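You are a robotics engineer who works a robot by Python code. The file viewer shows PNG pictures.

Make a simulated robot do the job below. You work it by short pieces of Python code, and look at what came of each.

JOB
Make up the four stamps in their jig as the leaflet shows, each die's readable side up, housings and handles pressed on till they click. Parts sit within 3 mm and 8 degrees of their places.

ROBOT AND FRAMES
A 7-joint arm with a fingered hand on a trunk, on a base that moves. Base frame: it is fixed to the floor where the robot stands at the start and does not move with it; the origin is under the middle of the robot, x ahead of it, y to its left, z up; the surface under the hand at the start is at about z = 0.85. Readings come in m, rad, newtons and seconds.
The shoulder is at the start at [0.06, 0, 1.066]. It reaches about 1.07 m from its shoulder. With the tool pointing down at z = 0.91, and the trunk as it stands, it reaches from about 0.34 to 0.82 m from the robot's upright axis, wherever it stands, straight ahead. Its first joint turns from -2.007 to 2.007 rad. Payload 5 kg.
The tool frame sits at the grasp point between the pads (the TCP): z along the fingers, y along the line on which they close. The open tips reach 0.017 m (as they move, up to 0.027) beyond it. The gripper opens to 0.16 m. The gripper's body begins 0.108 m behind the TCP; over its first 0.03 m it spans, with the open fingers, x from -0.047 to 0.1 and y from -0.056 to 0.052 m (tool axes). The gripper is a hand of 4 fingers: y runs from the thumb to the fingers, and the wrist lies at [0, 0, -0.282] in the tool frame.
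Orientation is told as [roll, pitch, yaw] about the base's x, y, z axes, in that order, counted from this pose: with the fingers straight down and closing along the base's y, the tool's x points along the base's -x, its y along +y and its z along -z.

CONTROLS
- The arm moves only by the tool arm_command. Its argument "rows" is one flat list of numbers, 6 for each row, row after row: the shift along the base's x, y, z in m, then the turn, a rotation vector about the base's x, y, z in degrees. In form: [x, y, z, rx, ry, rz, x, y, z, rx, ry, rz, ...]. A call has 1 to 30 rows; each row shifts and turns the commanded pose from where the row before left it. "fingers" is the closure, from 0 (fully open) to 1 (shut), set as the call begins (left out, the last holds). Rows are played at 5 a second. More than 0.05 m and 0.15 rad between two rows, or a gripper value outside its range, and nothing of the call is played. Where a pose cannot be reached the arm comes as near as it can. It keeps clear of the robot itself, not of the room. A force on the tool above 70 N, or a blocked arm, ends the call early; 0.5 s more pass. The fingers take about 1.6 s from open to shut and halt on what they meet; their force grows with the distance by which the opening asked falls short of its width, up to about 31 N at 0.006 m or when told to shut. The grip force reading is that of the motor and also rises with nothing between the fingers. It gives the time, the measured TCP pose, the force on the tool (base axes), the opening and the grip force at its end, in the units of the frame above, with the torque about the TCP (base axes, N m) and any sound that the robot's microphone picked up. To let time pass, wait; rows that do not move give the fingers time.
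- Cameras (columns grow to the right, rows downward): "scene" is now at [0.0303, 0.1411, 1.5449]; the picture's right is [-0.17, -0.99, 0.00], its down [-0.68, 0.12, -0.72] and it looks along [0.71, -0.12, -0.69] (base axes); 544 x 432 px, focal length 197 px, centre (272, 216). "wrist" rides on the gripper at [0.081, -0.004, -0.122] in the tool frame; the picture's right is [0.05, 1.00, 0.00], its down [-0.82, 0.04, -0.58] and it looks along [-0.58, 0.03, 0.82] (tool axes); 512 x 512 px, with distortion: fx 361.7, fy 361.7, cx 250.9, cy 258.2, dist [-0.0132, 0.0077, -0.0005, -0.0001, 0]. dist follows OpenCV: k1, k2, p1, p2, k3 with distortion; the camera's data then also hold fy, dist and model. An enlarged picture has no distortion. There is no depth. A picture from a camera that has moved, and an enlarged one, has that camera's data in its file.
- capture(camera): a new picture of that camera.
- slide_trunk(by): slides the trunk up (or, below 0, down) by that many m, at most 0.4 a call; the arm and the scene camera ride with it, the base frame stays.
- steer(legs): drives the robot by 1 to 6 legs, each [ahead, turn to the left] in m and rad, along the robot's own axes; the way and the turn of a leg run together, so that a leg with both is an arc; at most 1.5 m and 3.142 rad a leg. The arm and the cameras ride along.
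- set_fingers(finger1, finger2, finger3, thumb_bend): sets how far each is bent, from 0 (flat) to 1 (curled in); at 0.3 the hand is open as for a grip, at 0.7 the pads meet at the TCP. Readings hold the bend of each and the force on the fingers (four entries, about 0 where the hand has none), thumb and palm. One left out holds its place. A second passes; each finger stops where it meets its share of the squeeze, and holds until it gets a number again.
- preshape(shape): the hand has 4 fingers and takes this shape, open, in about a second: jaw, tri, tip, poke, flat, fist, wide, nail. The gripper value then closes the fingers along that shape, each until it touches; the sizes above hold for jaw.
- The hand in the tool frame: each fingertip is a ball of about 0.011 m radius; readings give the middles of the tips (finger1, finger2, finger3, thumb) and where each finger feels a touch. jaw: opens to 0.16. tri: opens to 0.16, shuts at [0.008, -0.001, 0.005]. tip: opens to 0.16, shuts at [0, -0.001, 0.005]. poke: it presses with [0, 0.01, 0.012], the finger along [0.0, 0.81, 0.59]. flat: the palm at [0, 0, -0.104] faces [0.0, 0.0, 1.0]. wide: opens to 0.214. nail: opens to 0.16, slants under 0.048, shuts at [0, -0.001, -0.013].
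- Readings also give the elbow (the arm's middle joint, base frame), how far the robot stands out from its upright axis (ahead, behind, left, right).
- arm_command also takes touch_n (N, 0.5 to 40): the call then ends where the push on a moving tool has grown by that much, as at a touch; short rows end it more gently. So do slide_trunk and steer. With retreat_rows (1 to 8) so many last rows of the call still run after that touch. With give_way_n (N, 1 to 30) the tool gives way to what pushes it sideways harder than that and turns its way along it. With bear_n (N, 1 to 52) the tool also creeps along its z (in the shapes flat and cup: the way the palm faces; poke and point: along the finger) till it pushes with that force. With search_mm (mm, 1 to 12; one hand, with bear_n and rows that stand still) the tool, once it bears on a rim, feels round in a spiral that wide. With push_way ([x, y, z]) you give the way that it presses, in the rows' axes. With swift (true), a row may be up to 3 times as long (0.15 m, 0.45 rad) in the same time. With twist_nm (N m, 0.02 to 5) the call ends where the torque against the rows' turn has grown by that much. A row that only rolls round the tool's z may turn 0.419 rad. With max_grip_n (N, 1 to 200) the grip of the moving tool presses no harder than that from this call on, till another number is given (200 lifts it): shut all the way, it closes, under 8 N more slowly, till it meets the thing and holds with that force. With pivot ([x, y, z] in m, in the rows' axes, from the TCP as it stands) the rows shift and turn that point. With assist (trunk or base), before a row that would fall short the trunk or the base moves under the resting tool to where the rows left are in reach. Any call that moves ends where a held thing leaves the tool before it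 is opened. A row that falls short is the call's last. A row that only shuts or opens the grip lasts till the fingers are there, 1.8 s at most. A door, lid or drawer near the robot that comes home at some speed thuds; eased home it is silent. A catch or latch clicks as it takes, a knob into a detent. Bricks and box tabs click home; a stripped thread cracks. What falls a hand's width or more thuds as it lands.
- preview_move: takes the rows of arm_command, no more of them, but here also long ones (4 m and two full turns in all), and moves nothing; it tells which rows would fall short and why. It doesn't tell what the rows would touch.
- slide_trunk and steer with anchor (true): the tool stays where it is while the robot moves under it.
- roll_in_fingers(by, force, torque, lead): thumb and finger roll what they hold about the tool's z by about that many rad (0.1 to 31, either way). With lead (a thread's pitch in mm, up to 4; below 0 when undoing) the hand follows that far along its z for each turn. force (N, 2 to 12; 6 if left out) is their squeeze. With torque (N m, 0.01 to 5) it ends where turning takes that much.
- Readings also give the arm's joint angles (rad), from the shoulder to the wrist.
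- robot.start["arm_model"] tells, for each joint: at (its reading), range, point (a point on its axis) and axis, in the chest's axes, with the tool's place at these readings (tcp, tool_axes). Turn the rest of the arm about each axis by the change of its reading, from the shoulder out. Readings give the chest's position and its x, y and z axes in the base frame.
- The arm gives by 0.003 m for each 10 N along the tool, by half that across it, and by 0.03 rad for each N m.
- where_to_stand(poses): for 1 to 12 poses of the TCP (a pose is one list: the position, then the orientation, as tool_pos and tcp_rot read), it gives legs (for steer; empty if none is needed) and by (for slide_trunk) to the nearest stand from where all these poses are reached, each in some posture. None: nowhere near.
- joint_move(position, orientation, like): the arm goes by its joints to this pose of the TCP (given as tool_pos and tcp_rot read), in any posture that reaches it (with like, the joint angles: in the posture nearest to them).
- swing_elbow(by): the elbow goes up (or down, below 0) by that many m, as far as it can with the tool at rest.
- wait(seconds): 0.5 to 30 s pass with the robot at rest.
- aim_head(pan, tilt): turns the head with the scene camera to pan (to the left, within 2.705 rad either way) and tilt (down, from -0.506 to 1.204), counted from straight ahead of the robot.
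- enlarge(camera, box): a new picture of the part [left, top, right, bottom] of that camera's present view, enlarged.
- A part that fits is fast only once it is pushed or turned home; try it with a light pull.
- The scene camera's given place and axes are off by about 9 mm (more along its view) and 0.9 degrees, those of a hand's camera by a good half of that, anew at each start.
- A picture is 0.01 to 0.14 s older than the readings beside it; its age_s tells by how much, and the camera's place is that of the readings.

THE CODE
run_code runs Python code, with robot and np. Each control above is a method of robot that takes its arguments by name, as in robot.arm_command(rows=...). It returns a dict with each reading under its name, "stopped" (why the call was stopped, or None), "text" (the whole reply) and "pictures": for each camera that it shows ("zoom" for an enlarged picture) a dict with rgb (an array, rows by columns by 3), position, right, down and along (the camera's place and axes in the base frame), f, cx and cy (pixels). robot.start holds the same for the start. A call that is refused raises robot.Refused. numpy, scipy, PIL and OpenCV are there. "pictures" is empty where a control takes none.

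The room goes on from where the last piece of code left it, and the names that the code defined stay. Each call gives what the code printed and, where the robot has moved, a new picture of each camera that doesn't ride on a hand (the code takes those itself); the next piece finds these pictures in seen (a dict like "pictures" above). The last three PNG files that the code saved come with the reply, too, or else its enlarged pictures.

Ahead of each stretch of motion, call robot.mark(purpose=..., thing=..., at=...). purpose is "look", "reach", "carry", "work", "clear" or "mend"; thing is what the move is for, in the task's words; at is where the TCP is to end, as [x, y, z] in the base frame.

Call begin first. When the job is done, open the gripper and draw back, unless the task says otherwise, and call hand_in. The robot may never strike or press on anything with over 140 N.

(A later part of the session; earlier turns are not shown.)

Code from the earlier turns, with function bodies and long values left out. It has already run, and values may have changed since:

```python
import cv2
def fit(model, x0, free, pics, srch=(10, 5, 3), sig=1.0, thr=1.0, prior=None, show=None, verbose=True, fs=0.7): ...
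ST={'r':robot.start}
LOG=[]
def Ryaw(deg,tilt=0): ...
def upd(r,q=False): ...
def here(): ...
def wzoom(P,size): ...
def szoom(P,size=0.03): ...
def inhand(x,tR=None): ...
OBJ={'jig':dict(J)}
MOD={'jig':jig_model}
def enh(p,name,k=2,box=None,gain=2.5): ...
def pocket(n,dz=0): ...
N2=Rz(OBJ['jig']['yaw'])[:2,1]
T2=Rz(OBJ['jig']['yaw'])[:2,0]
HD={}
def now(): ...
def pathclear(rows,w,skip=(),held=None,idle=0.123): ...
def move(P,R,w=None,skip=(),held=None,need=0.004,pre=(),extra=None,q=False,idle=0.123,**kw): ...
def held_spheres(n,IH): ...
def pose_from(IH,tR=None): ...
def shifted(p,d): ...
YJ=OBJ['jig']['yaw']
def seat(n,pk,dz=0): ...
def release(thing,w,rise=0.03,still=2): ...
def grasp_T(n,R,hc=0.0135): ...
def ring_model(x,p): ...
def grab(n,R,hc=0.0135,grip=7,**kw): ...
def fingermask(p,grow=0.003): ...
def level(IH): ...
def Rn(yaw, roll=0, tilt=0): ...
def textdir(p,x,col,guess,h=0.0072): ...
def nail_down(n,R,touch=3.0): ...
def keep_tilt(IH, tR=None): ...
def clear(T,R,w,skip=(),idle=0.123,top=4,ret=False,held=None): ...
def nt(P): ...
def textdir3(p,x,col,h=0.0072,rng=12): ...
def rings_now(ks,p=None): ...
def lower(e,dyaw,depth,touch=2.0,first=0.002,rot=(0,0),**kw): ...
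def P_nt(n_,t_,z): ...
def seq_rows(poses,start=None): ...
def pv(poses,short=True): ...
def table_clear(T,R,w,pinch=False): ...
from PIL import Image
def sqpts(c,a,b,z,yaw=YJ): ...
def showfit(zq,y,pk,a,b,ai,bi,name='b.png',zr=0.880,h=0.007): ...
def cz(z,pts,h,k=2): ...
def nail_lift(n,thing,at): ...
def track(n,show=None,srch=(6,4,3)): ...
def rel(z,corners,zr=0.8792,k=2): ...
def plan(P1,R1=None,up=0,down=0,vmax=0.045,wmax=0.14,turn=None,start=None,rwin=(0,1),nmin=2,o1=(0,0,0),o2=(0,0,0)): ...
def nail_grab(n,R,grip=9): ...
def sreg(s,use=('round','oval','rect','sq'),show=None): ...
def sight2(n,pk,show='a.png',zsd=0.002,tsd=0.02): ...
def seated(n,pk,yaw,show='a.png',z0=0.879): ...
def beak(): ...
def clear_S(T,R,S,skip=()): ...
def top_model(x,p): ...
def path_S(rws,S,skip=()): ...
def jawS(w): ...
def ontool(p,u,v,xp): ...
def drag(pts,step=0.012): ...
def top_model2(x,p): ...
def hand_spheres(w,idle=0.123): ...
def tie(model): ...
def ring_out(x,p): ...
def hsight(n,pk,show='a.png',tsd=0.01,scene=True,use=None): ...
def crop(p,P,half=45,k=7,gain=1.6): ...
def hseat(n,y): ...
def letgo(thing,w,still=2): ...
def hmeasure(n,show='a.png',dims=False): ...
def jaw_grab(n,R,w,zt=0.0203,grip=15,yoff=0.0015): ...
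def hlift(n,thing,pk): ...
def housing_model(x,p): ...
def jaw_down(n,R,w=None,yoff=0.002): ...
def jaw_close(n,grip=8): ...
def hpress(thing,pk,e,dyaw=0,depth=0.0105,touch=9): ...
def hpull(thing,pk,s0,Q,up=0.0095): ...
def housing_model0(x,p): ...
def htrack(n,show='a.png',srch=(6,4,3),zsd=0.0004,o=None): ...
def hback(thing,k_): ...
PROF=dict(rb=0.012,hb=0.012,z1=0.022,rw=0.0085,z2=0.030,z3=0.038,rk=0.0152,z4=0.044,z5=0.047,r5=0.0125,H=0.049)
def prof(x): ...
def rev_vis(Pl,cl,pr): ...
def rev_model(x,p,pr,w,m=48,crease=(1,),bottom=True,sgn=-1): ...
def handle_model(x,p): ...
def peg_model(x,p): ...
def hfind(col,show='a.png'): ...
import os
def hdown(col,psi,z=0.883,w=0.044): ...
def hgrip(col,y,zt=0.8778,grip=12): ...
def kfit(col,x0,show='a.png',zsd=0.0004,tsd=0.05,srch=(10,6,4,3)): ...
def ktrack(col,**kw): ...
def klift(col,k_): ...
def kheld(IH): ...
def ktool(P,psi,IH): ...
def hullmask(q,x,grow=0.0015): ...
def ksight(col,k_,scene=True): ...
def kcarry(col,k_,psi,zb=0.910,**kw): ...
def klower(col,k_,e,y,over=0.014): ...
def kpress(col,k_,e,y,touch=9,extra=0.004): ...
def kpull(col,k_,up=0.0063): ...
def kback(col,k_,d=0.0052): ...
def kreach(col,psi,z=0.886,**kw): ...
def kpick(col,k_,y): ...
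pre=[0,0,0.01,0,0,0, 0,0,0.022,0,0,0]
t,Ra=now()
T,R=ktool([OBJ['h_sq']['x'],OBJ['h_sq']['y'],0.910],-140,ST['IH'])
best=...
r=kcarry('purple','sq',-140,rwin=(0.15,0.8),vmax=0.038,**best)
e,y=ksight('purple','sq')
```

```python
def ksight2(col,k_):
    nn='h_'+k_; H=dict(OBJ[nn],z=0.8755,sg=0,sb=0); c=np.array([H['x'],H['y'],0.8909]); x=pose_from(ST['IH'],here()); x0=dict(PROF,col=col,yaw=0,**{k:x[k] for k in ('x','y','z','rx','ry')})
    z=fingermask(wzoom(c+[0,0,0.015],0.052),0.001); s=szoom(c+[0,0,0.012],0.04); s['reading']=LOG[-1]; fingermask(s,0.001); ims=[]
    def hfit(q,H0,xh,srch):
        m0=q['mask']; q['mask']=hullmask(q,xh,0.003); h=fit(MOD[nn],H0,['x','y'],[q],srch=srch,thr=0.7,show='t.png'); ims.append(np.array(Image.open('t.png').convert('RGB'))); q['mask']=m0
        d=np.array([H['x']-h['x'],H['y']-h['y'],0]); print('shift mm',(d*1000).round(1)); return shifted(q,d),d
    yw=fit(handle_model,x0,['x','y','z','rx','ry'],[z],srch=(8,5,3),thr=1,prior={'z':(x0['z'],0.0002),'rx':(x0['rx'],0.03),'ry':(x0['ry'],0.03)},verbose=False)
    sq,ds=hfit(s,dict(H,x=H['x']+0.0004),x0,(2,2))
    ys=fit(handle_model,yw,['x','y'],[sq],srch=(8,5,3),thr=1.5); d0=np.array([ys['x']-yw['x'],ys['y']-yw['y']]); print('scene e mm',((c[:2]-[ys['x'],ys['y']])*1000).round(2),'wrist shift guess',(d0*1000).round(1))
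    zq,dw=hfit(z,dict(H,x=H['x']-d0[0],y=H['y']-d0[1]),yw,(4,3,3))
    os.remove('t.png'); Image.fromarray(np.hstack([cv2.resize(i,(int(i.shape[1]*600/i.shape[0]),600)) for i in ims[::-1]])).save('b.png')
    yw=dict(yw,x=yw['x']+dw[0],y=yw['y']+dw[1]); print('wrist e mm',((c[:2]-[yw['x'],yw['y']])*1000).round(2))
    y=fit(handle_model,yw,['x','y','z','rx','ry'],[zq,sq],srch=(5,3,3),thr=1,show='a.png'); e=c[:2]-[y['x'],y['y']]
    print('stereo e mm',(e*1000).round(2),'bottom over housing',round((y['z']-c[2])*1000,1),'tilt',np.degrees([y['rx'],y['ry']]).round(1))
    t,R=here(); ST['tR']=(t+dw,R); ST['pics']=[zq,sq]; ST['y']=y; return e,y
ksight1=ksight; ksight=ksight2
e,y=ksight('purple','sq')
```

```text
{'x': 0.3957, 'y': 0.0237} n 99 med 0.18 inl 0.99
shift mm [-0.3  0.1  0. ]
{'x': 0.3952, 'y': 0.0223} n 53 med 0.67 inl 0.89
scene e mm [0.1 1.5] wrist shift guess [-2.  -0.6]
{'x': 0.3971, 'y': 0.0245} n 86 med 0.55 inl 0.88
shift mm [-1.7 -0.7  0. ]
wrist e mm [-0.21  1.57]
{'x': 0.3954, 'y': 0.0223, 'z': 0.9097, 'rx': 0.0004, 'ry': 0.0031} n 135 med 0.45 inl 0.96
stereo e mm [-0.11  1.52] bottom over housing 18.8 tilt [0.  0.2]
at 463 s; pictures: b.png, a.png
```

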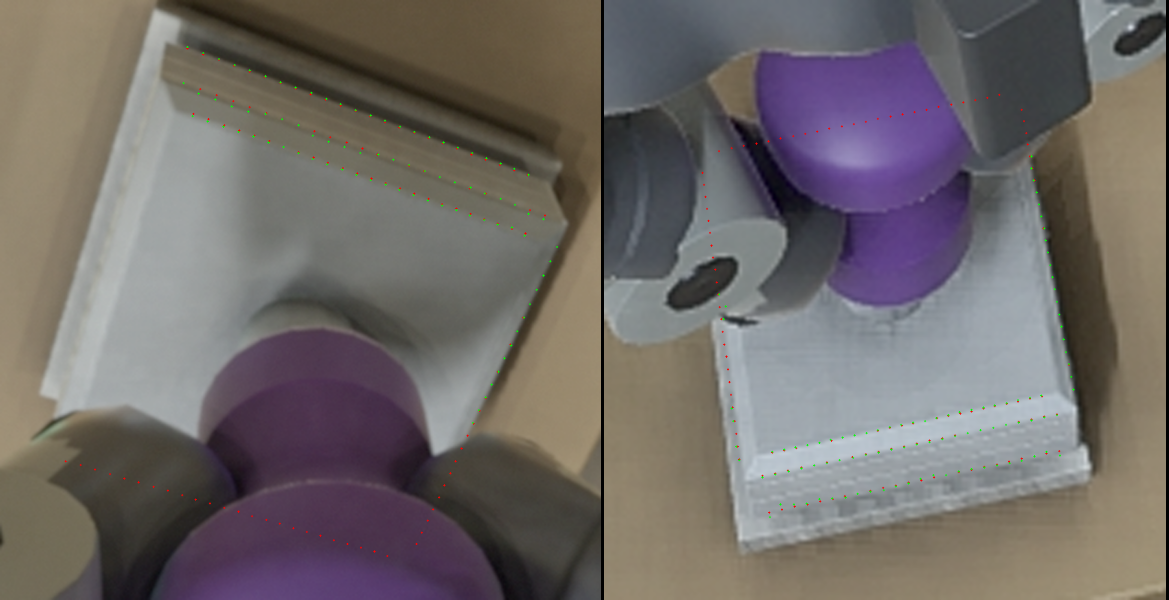

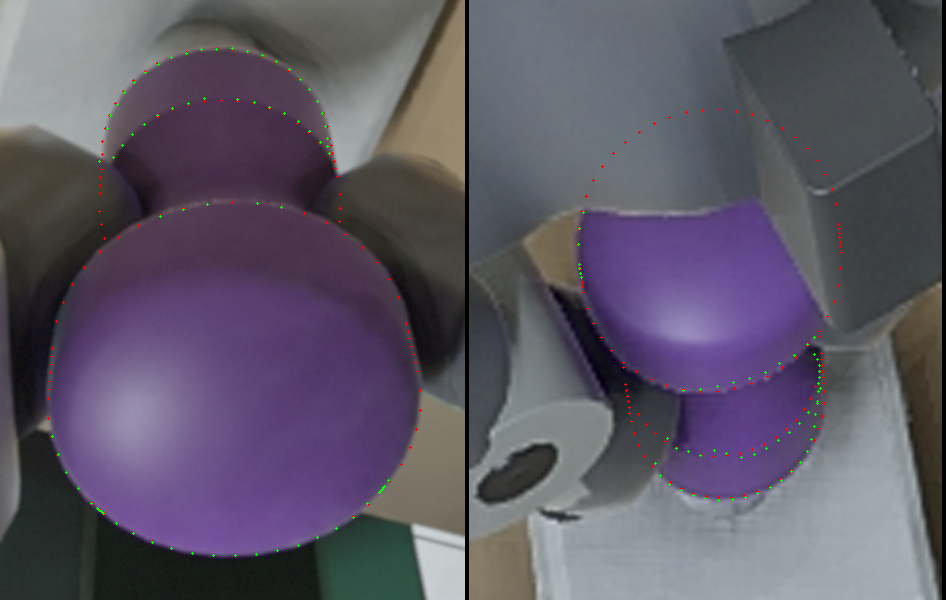

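```python
e,y=klower('purple','sq',e*0.8,y)
```

```text
in hand [ 0.5 -2.1 27.3] rot [  2.3   1.6 140.3]
time_s=464.2 tool_pos=[0.3944, 0.0239, 0.9327] tcp_rot=[0.05, -0.006, -2.447] ft_force=[-1.0, 0.4, 0.2] width=0.0159 finger_force=12.2 finger forces=[0.1, 9.4, 0.1, 0.0, 9.5, 0.0]  
   > touch: [-, [0.0009, 0.0085, 0.007], -, [0.0003, -0.0115, 0.0054]]
{'x': 0.3957, 'y': 0.0239} n 99 med 0.16 inl 0.99
shift mm [-0.4 -0.   0. ]
{'x': 0.3946, 'y': 0.0242} n 53 med 0.24 inl 0.92
scene e mm [ 0.7  -0.34] wrist shift guess [-2.1  0.6]
{'x': 0.3971, 'y': 0.0231} n 84 med 0.41 inl 0.95
shift mm [-1.7  0.7  0. ]
wrist e mm [ 0.36 -0.47]
{'x': 0.3948, 'y': 0.0242, 'z': 0.905, 'rx': -0.0011, 'ry': -0.0028} n 134 med 0.31 inl 0.93
stereo e mm [ 0.48 -0.41] bottom over housing 14.1 tilt [-0.1 -0.2]
at 464 s; pictures: scene, b.png, a.png
```

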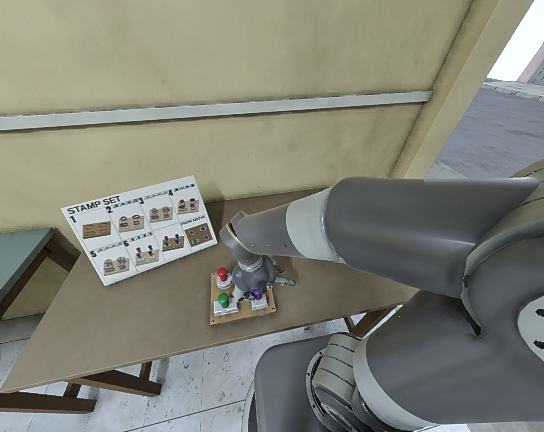

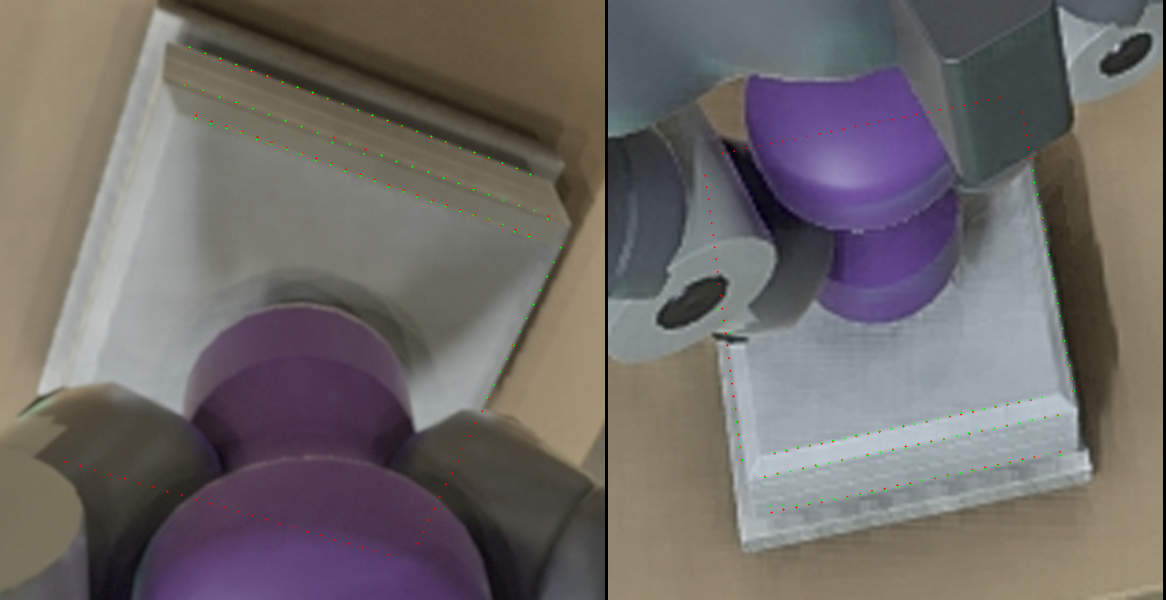

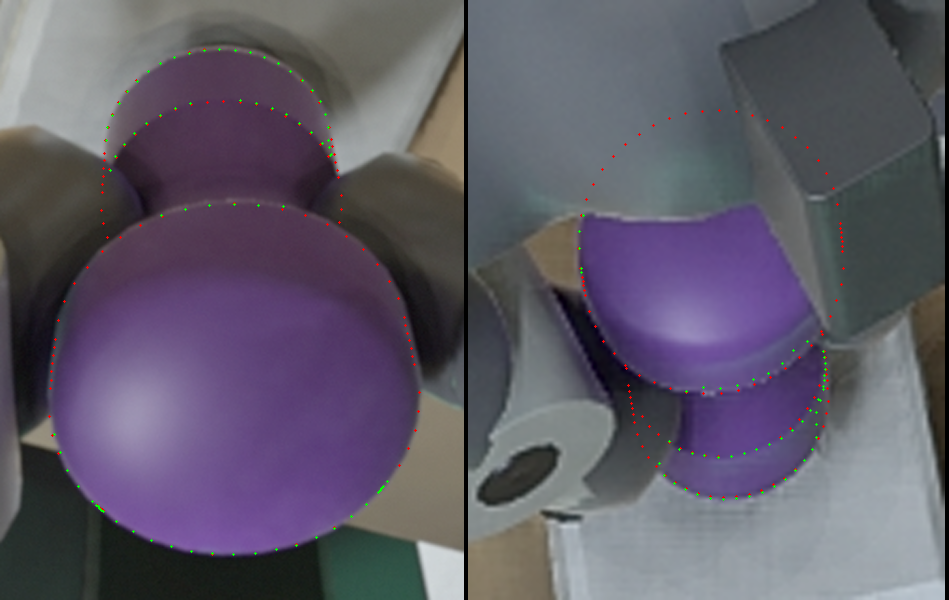

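```python
r=kpress('purple','sq',e*0.8,y)
e,y=ksight('purple','sq')
```

```text
in hand [ 0.4 -2.  27.6] rot [  2.3   1.3 140.3]
time_s=467.0 tool_pos=[0.3963, 0.0239, 0.9192] tcp_rot=[0.048, -0.006, -2.447] ft_force=[0.4, -0.1, 3.6] width=0.0158 finger_force=11.4 finger forces=[0.1, 10.7, 0.0, 0.0, 10.4, 0.0] STOP: stopped in row 10: the force on the tool changed by as much as was ask
   > touch: [-, [-0.0002, 0.0092, 0.0068], -, [0.0013, -0.0109, 0.0053]]
   > heard: snap
[[0.0296, 0.1004, 0.0032], [0.0002, 0.0158, 0.0061], [-0.0301, 0.1069, -0.0011], [0.0, -0.0204, 0.003]]
{'x': 0.3957, 'y': 0.0243} n 99 med 0.2 inl 0.93
shift mm [-0.3 -0.5  0. ]
{'x': 0.3949, 'y': 0.0237} n 53 med 0.61 inl 0.83
scene e mm [0.41 0.13] wrist shift guess [-1.1 -0.3]
{'x': 0.3964, 'y': 0.0231} n 79 med 0.53 inl 0.87
shift mm [-1.1  0.7  0. ]
wrist e mm [ 0.41 -0.88]
{'x': 0.3949, 'y': 0.0247, 'z': 0.8921, 'rx': 0.0008, 'ry': -0.0004} n 135 med 0.61 inl 0.79
stereo e mm [ 0.42 -0.85] bottom over housing 1.2 tilt [ 0. -0.]
at 467 s; pictures: scene, b.png, a.png
```

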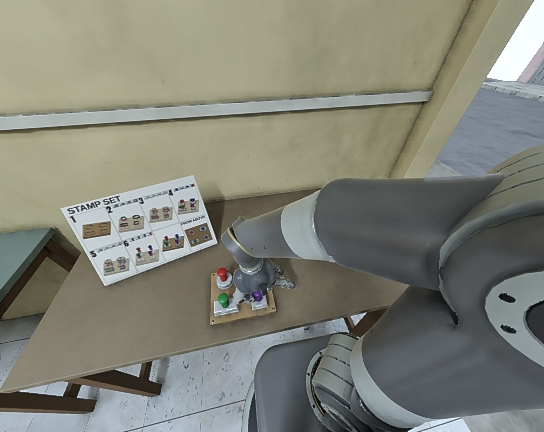

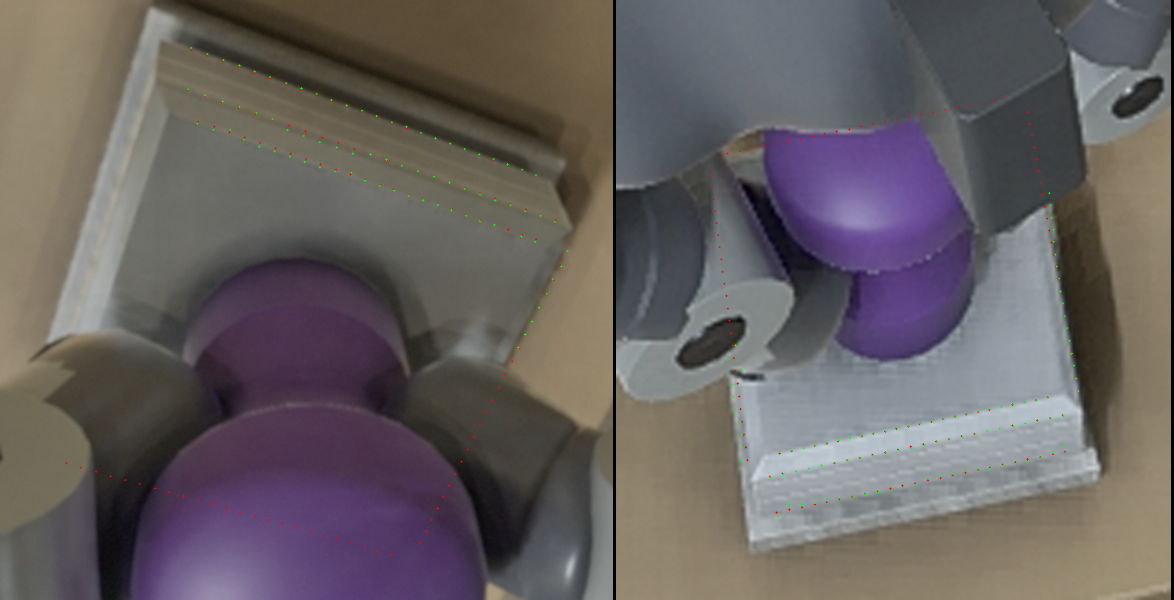

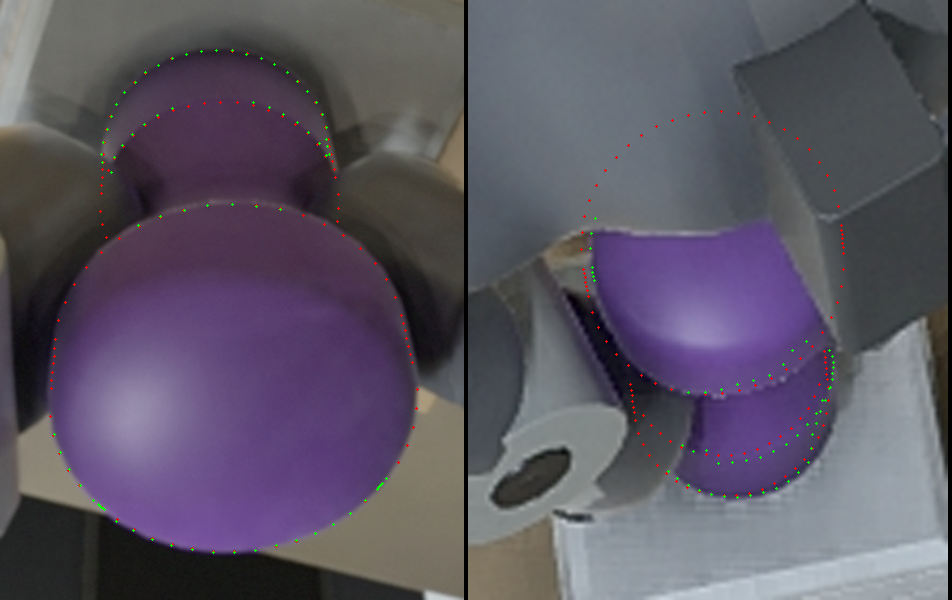

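```python
r=kpull('purple','sq',up=0.005)
```

```text
time_s=467.8 tool_pos=[0.3951, 0.0251, 0.9237] tcp_rot=[0.048, -0.006, -2.447] ft_force=[0.0, 0.0, -0.6] width=0.0159 finger_force=11.7 finger forces=[0.1, 9.5, 0.0, 0.0, 9.7, 0.1]  
   > touch: [-, [-0.0003, 0.0081, 0.0069], -, [0.0006, -0.0103, 0.0055]]
at 468 s; pictures: scene, c.png
```

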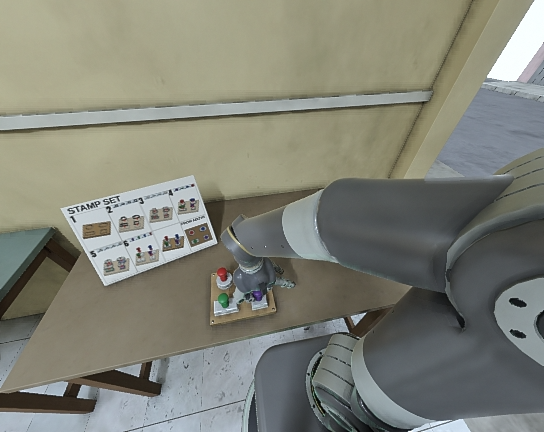

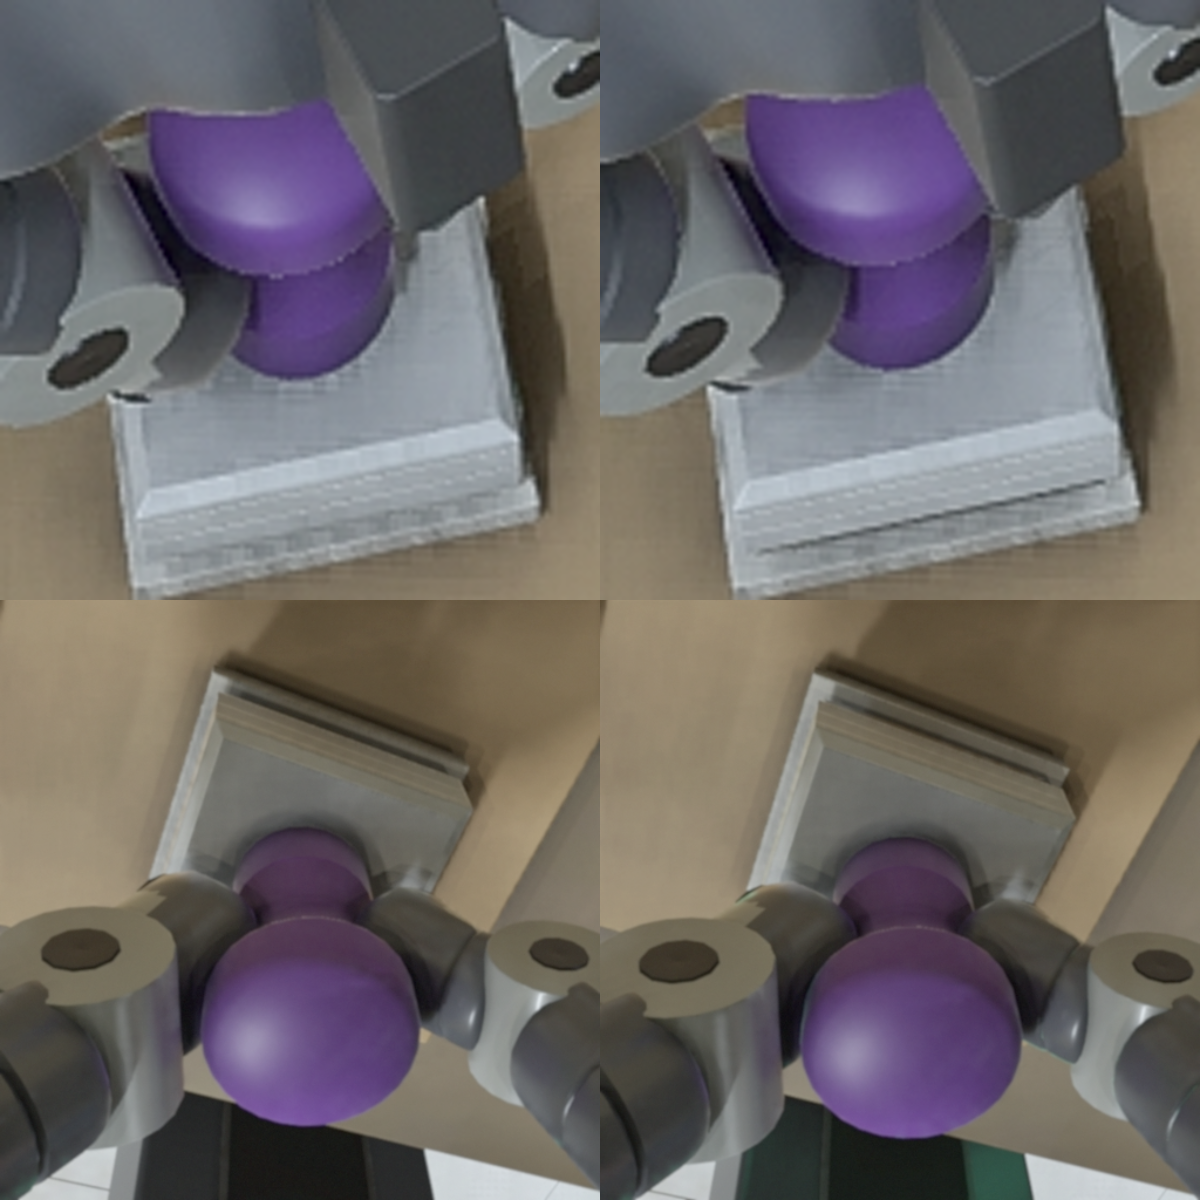

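```python
e,y=kback('purple','sq',d=0.0057)
```

```text
time_s=469.3 tool_pos=[0.3949, 0.0231, 0.9195] tcp_rot=[0.048, -0.006, -2.447] ft_force=[0.8, -0.8, 1.7] width=0.0159 finger_force=12.7 finger forces=[0.0, 10.0, 0.0, 0.0, 10.0, 0.0] STOP: stopped in row 3: the force on the tool changed by as much as was aske
   > touch: [-, [0.0011, 0.0074, 0.0066], -, [0.0007, -0.0115, 0.0053]]
{'x': 0.3956, 'y': 0.0242} n 98 med 0.28 inl 0.9
shift mm [-0.2 -0.4  0. ]
{'x': 0.3951, 'y': 0.0235} n 50 med 0.42 inl 0.84
scene e mm [0.2  0.35] wrist shift guess [-1.  -0.5]
{'x': 0.3966, 'y': 0.0232} n 76 med 0.69 inl 0.76
shift mm [-1.2  0.6  0. ]
wrist e mm [ 0.42 -0.69]
{'x': 0.3949, 'y': 0.0244, 'z': 0.8917, 'rx': -0.0019, 'ry': -0.0013} n 131 med 0.6 inl 0.8
stereo e mm [ 0.43 -0.62] bottom over housing 0.8 tilt [-0.1 -0.1]
at 469 s; pictures: scene, b.png, a.png
```

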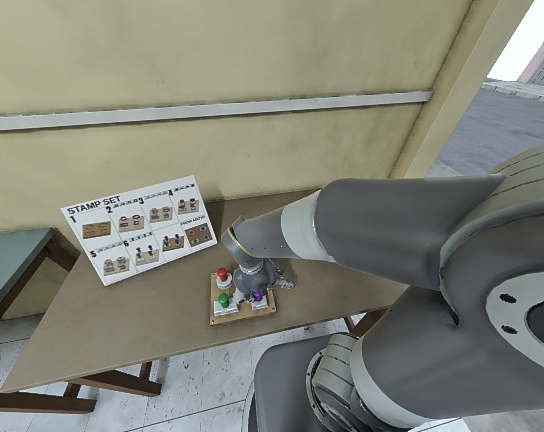

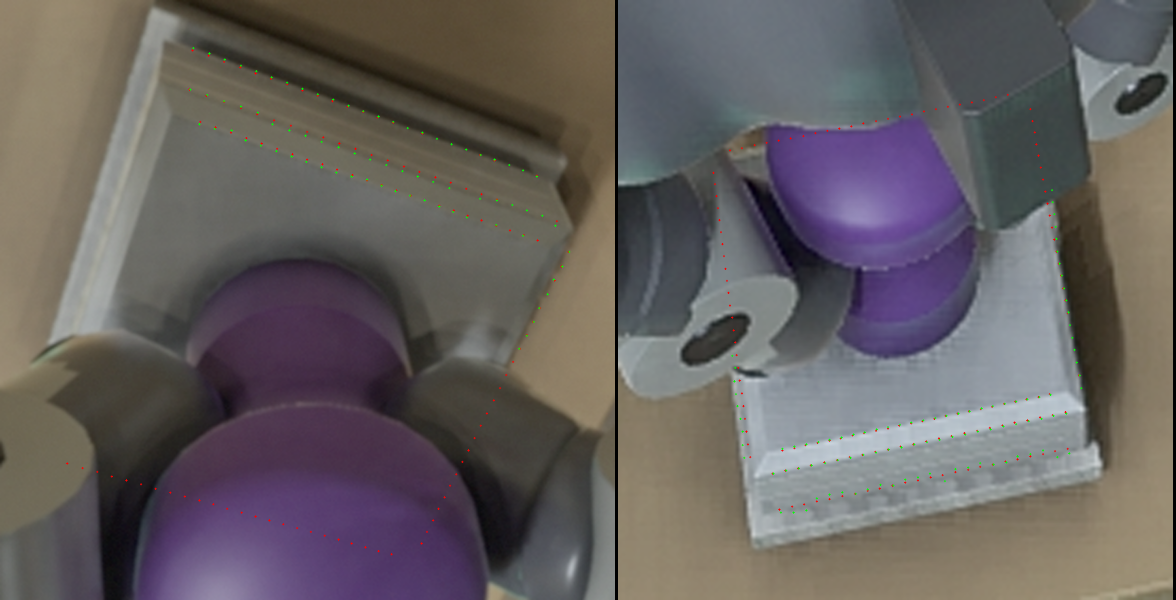

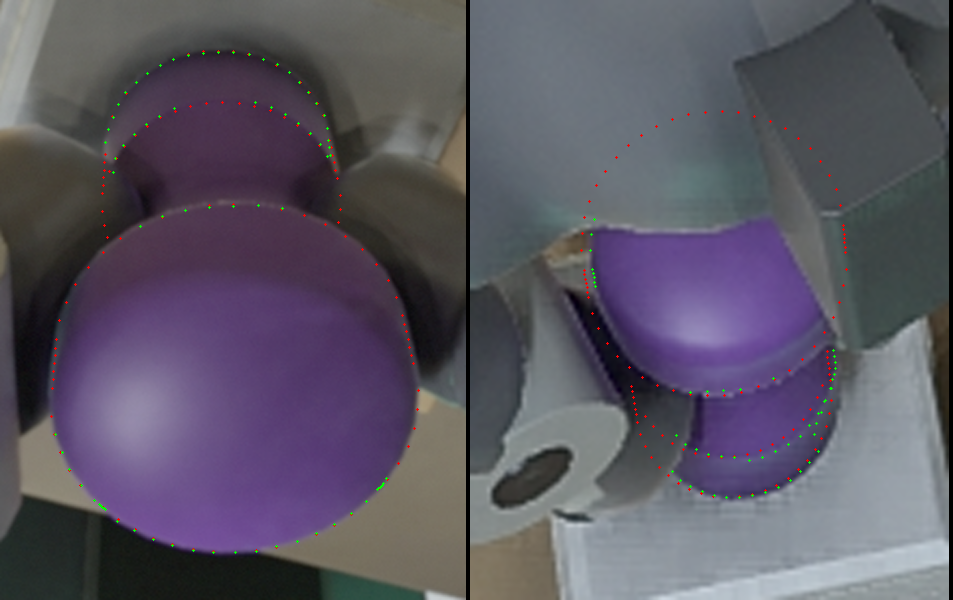

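```python
HD['purple']=np.array([OBJ['h_sq']['x'],OBJ['h_sq']['y'],0.9405])
letgo('purple handle',0.056)
T=np.array([0.58,-0.15,1.04]); robot.mark(purpose='clear',thing='the finished stamps',at=T.tolist())
rows=[0,0,0.01,0,0,0, 0,0,0.022,0,0,0, 0.002,-0.003,0.028,0,0,0]; pathclear(rows,0.056)
r=upd(robot.arm_command(rows=rows))
r=move(T,Ryaw(-140,0),w=0.1597,up=0.045,vmax=0.042,need=0.01)
s=szoom(pocket('round')*0.5+pocket('sq')*0.5+[0,0,0.03],0.11); enh(s,'b.png',gain=1.0)
ims=[]
for k_,col in (('round','red'),('oval','blue'),('rect','green'),('sq','purple')):
    nn='h_'+k_; s=szoom(pocket(k_)+[0,0,0.035],0.05); s=sreg(s); s['mask']=np.ones(s['rgb'].shape[:2],bool)
    xh=dict(PROF,col=col,yaw=0,x=OBJ[nn]['x'],y=OBJ[nn]['y'],z=0.8912,rx=0.,ry=0.); m0=s['mask']; s['mask']=hullmask(s,xh,0.003)
    h=fit(MOD[nn],dict(OBJ[nn],z=0.8755,sg=0,sb=0),['x','y']+([] if k_=='round' else ['yaw']),[s],srch=(3,2,2),thr=0.7,verbose=False); s['mask']=m0
    y=fit(handle_model,dict(xh,x=h['x'],y=h['y']),['z','rx','ry'],[s],srch=(4,3,2),thr=1,show='t.png',verbose=False)
    d=np.array([h['x'],h['y']])-pocket(k_)[:2]
    print(k_,col,'off pocket n,t mm',(d@N2*1000).round(1),(d@T2*1000).round(1),'yaw off',None if k_=='round' else round(np.degrees((h['yaw']-YJ+np.pi/4)%(np.pi/2)-np.pi/4),1),'handle over housing mm',round((y['z']-0.8909)*1000,1),'tilt',np.degrees([y['rx'],y['ry']]).round(1))
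    i=np.array(Image.open('t.png').convert('RGB')); ims.append(cv2.resize(i,(int(i.shape[1]*500/i.shape[0]),500)))
os.remove('t.png'); Image.fromarray(np.hstack(ims)).save('a.png')
```

```text
time_s=471.2 tool_pos=[0.3949, 0.0232, 0.9192] tcp_rot=[0.048, -0.006, -2.447] ft_force=[0.4, -0.3, 0.1] width=0.0561 finger_force=0.0 finger forces=[0.0, 0.0, 0.0, 0.0, 0.0, 0.0]  
   > mean force: [-0.02, -0.09, 0.26]
3 rows, path clear: handle purple 11, h_sq 18, pad_sq 23
time_s=472.4 tool_pos=[0.3988, 0.0206, 0.978] tcp_rot=[0.048, -0.006, -2.447] ft_force=[0.6, -0.1, 0.6] width=0.0561 finger_force=0.1 finger forces=[0.0, 0.0, 0.0, 0.0, 0.0, 0.0]  
9 rows, path clear: handle green 24, handle purple 52, h_rect 67
time_s=474.8 tool_pos=[0.5798, -0.1501, 1.0406] tcp_rot=[-0.002, -0.003, -2.449] ft_force=[0.1, 1.7, -0.1] width=0.159 finger_force=0.1 finger forces=[0.0, 0.0, 0.0, 0.0, 0.0, 0.0]  
scene register mm [0.3 0.2 0. ] n 185 med 0.61
round red off pocket n,t mm 1.4 0.4 yaw off None handle over housing mm -0.1 tilt [-0.6  0.2]
scene register mm [-0. -0.  0.] n 180 med 0.32
oval blue off pocket n,t mm 0.1 0.2 yaw off -0.6 handle over housing mm 0.0 tilt [-0.5  0.4]
scene register mm [0.1 0.1 0. ] n 223 med 0.38
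rect green off pocket n,t mm 1.3 -0.4 yaw off 0.2 handle over housing mm -0.1 tilt [-0.3 -0.3]
scene register mm [0.1 0.  0. ] n 229 med 0.38
sq purple off pocket n,t mm 0.6 0.0 yaw off -0.2 handle over housing mm 0.1 tilt [ 0.3 -0.3]
at 475 s; pictures: scene, b.png, a.png
```

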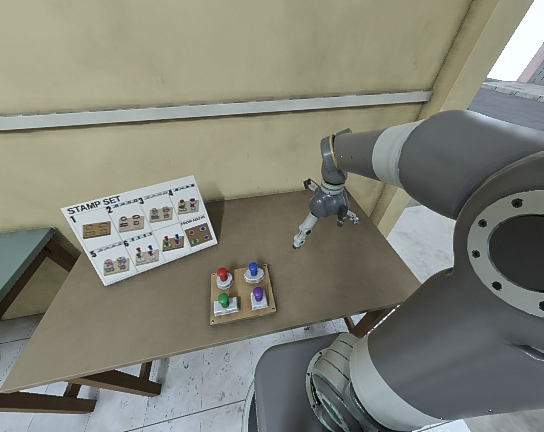

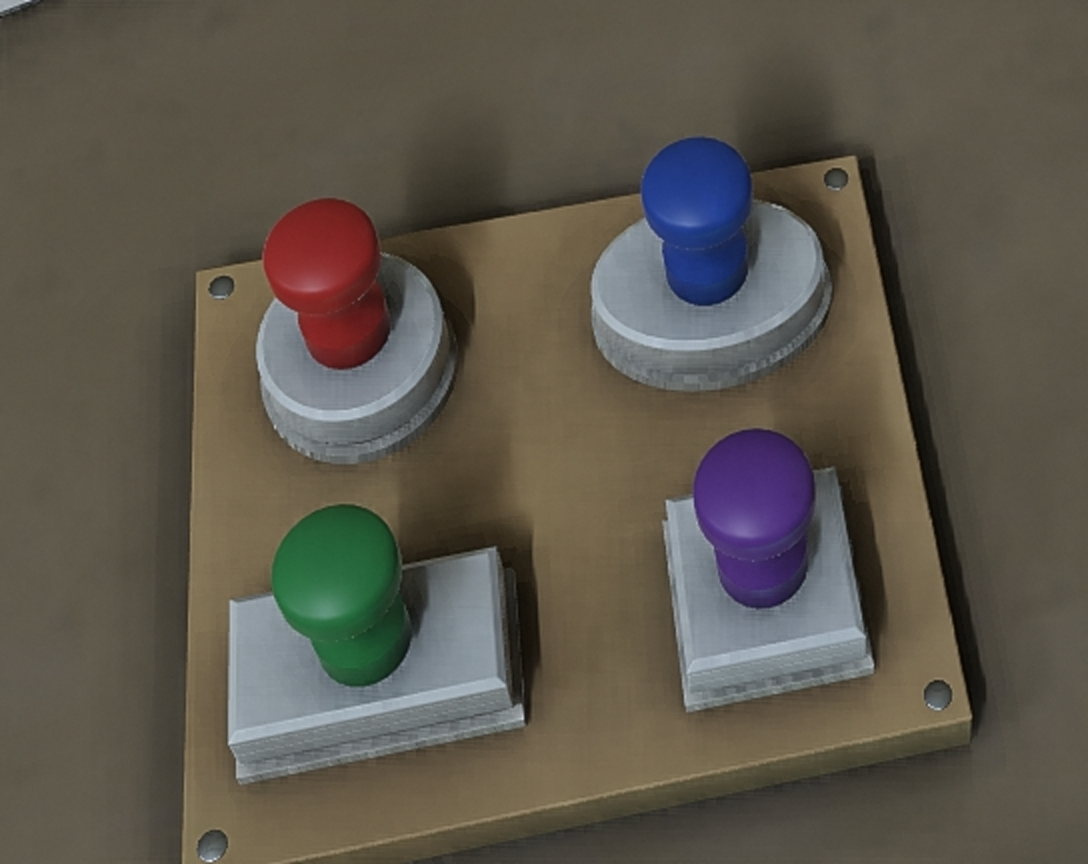

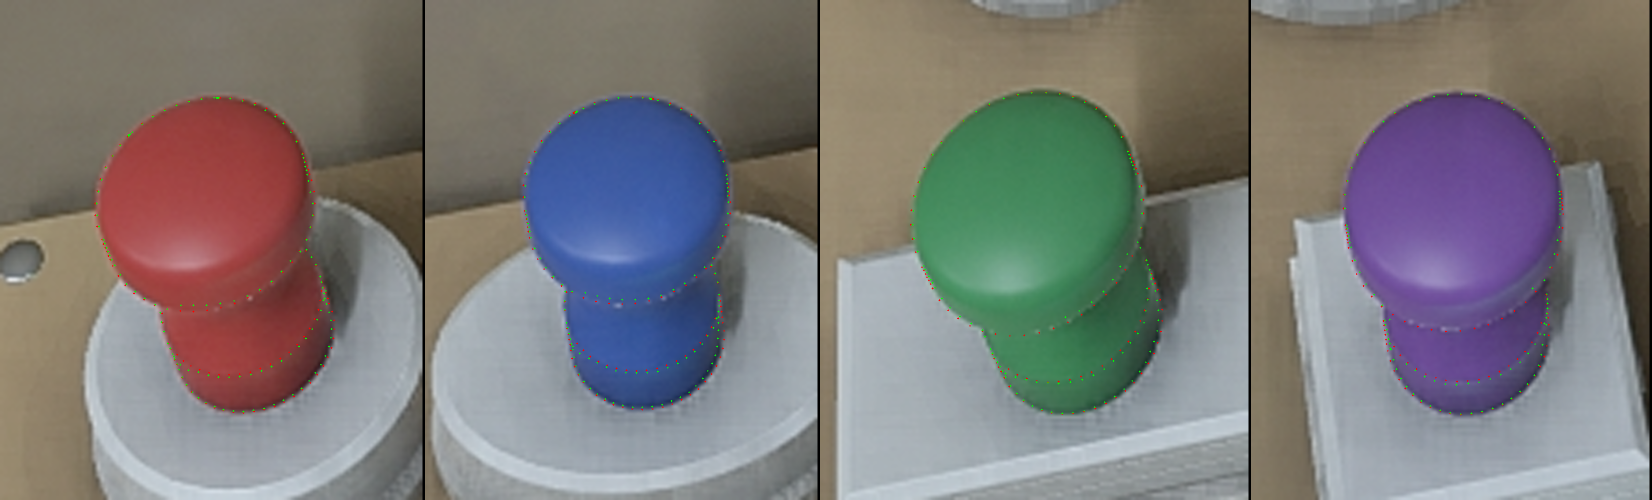

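Request:
hand_in()

```text
Handed in.
```

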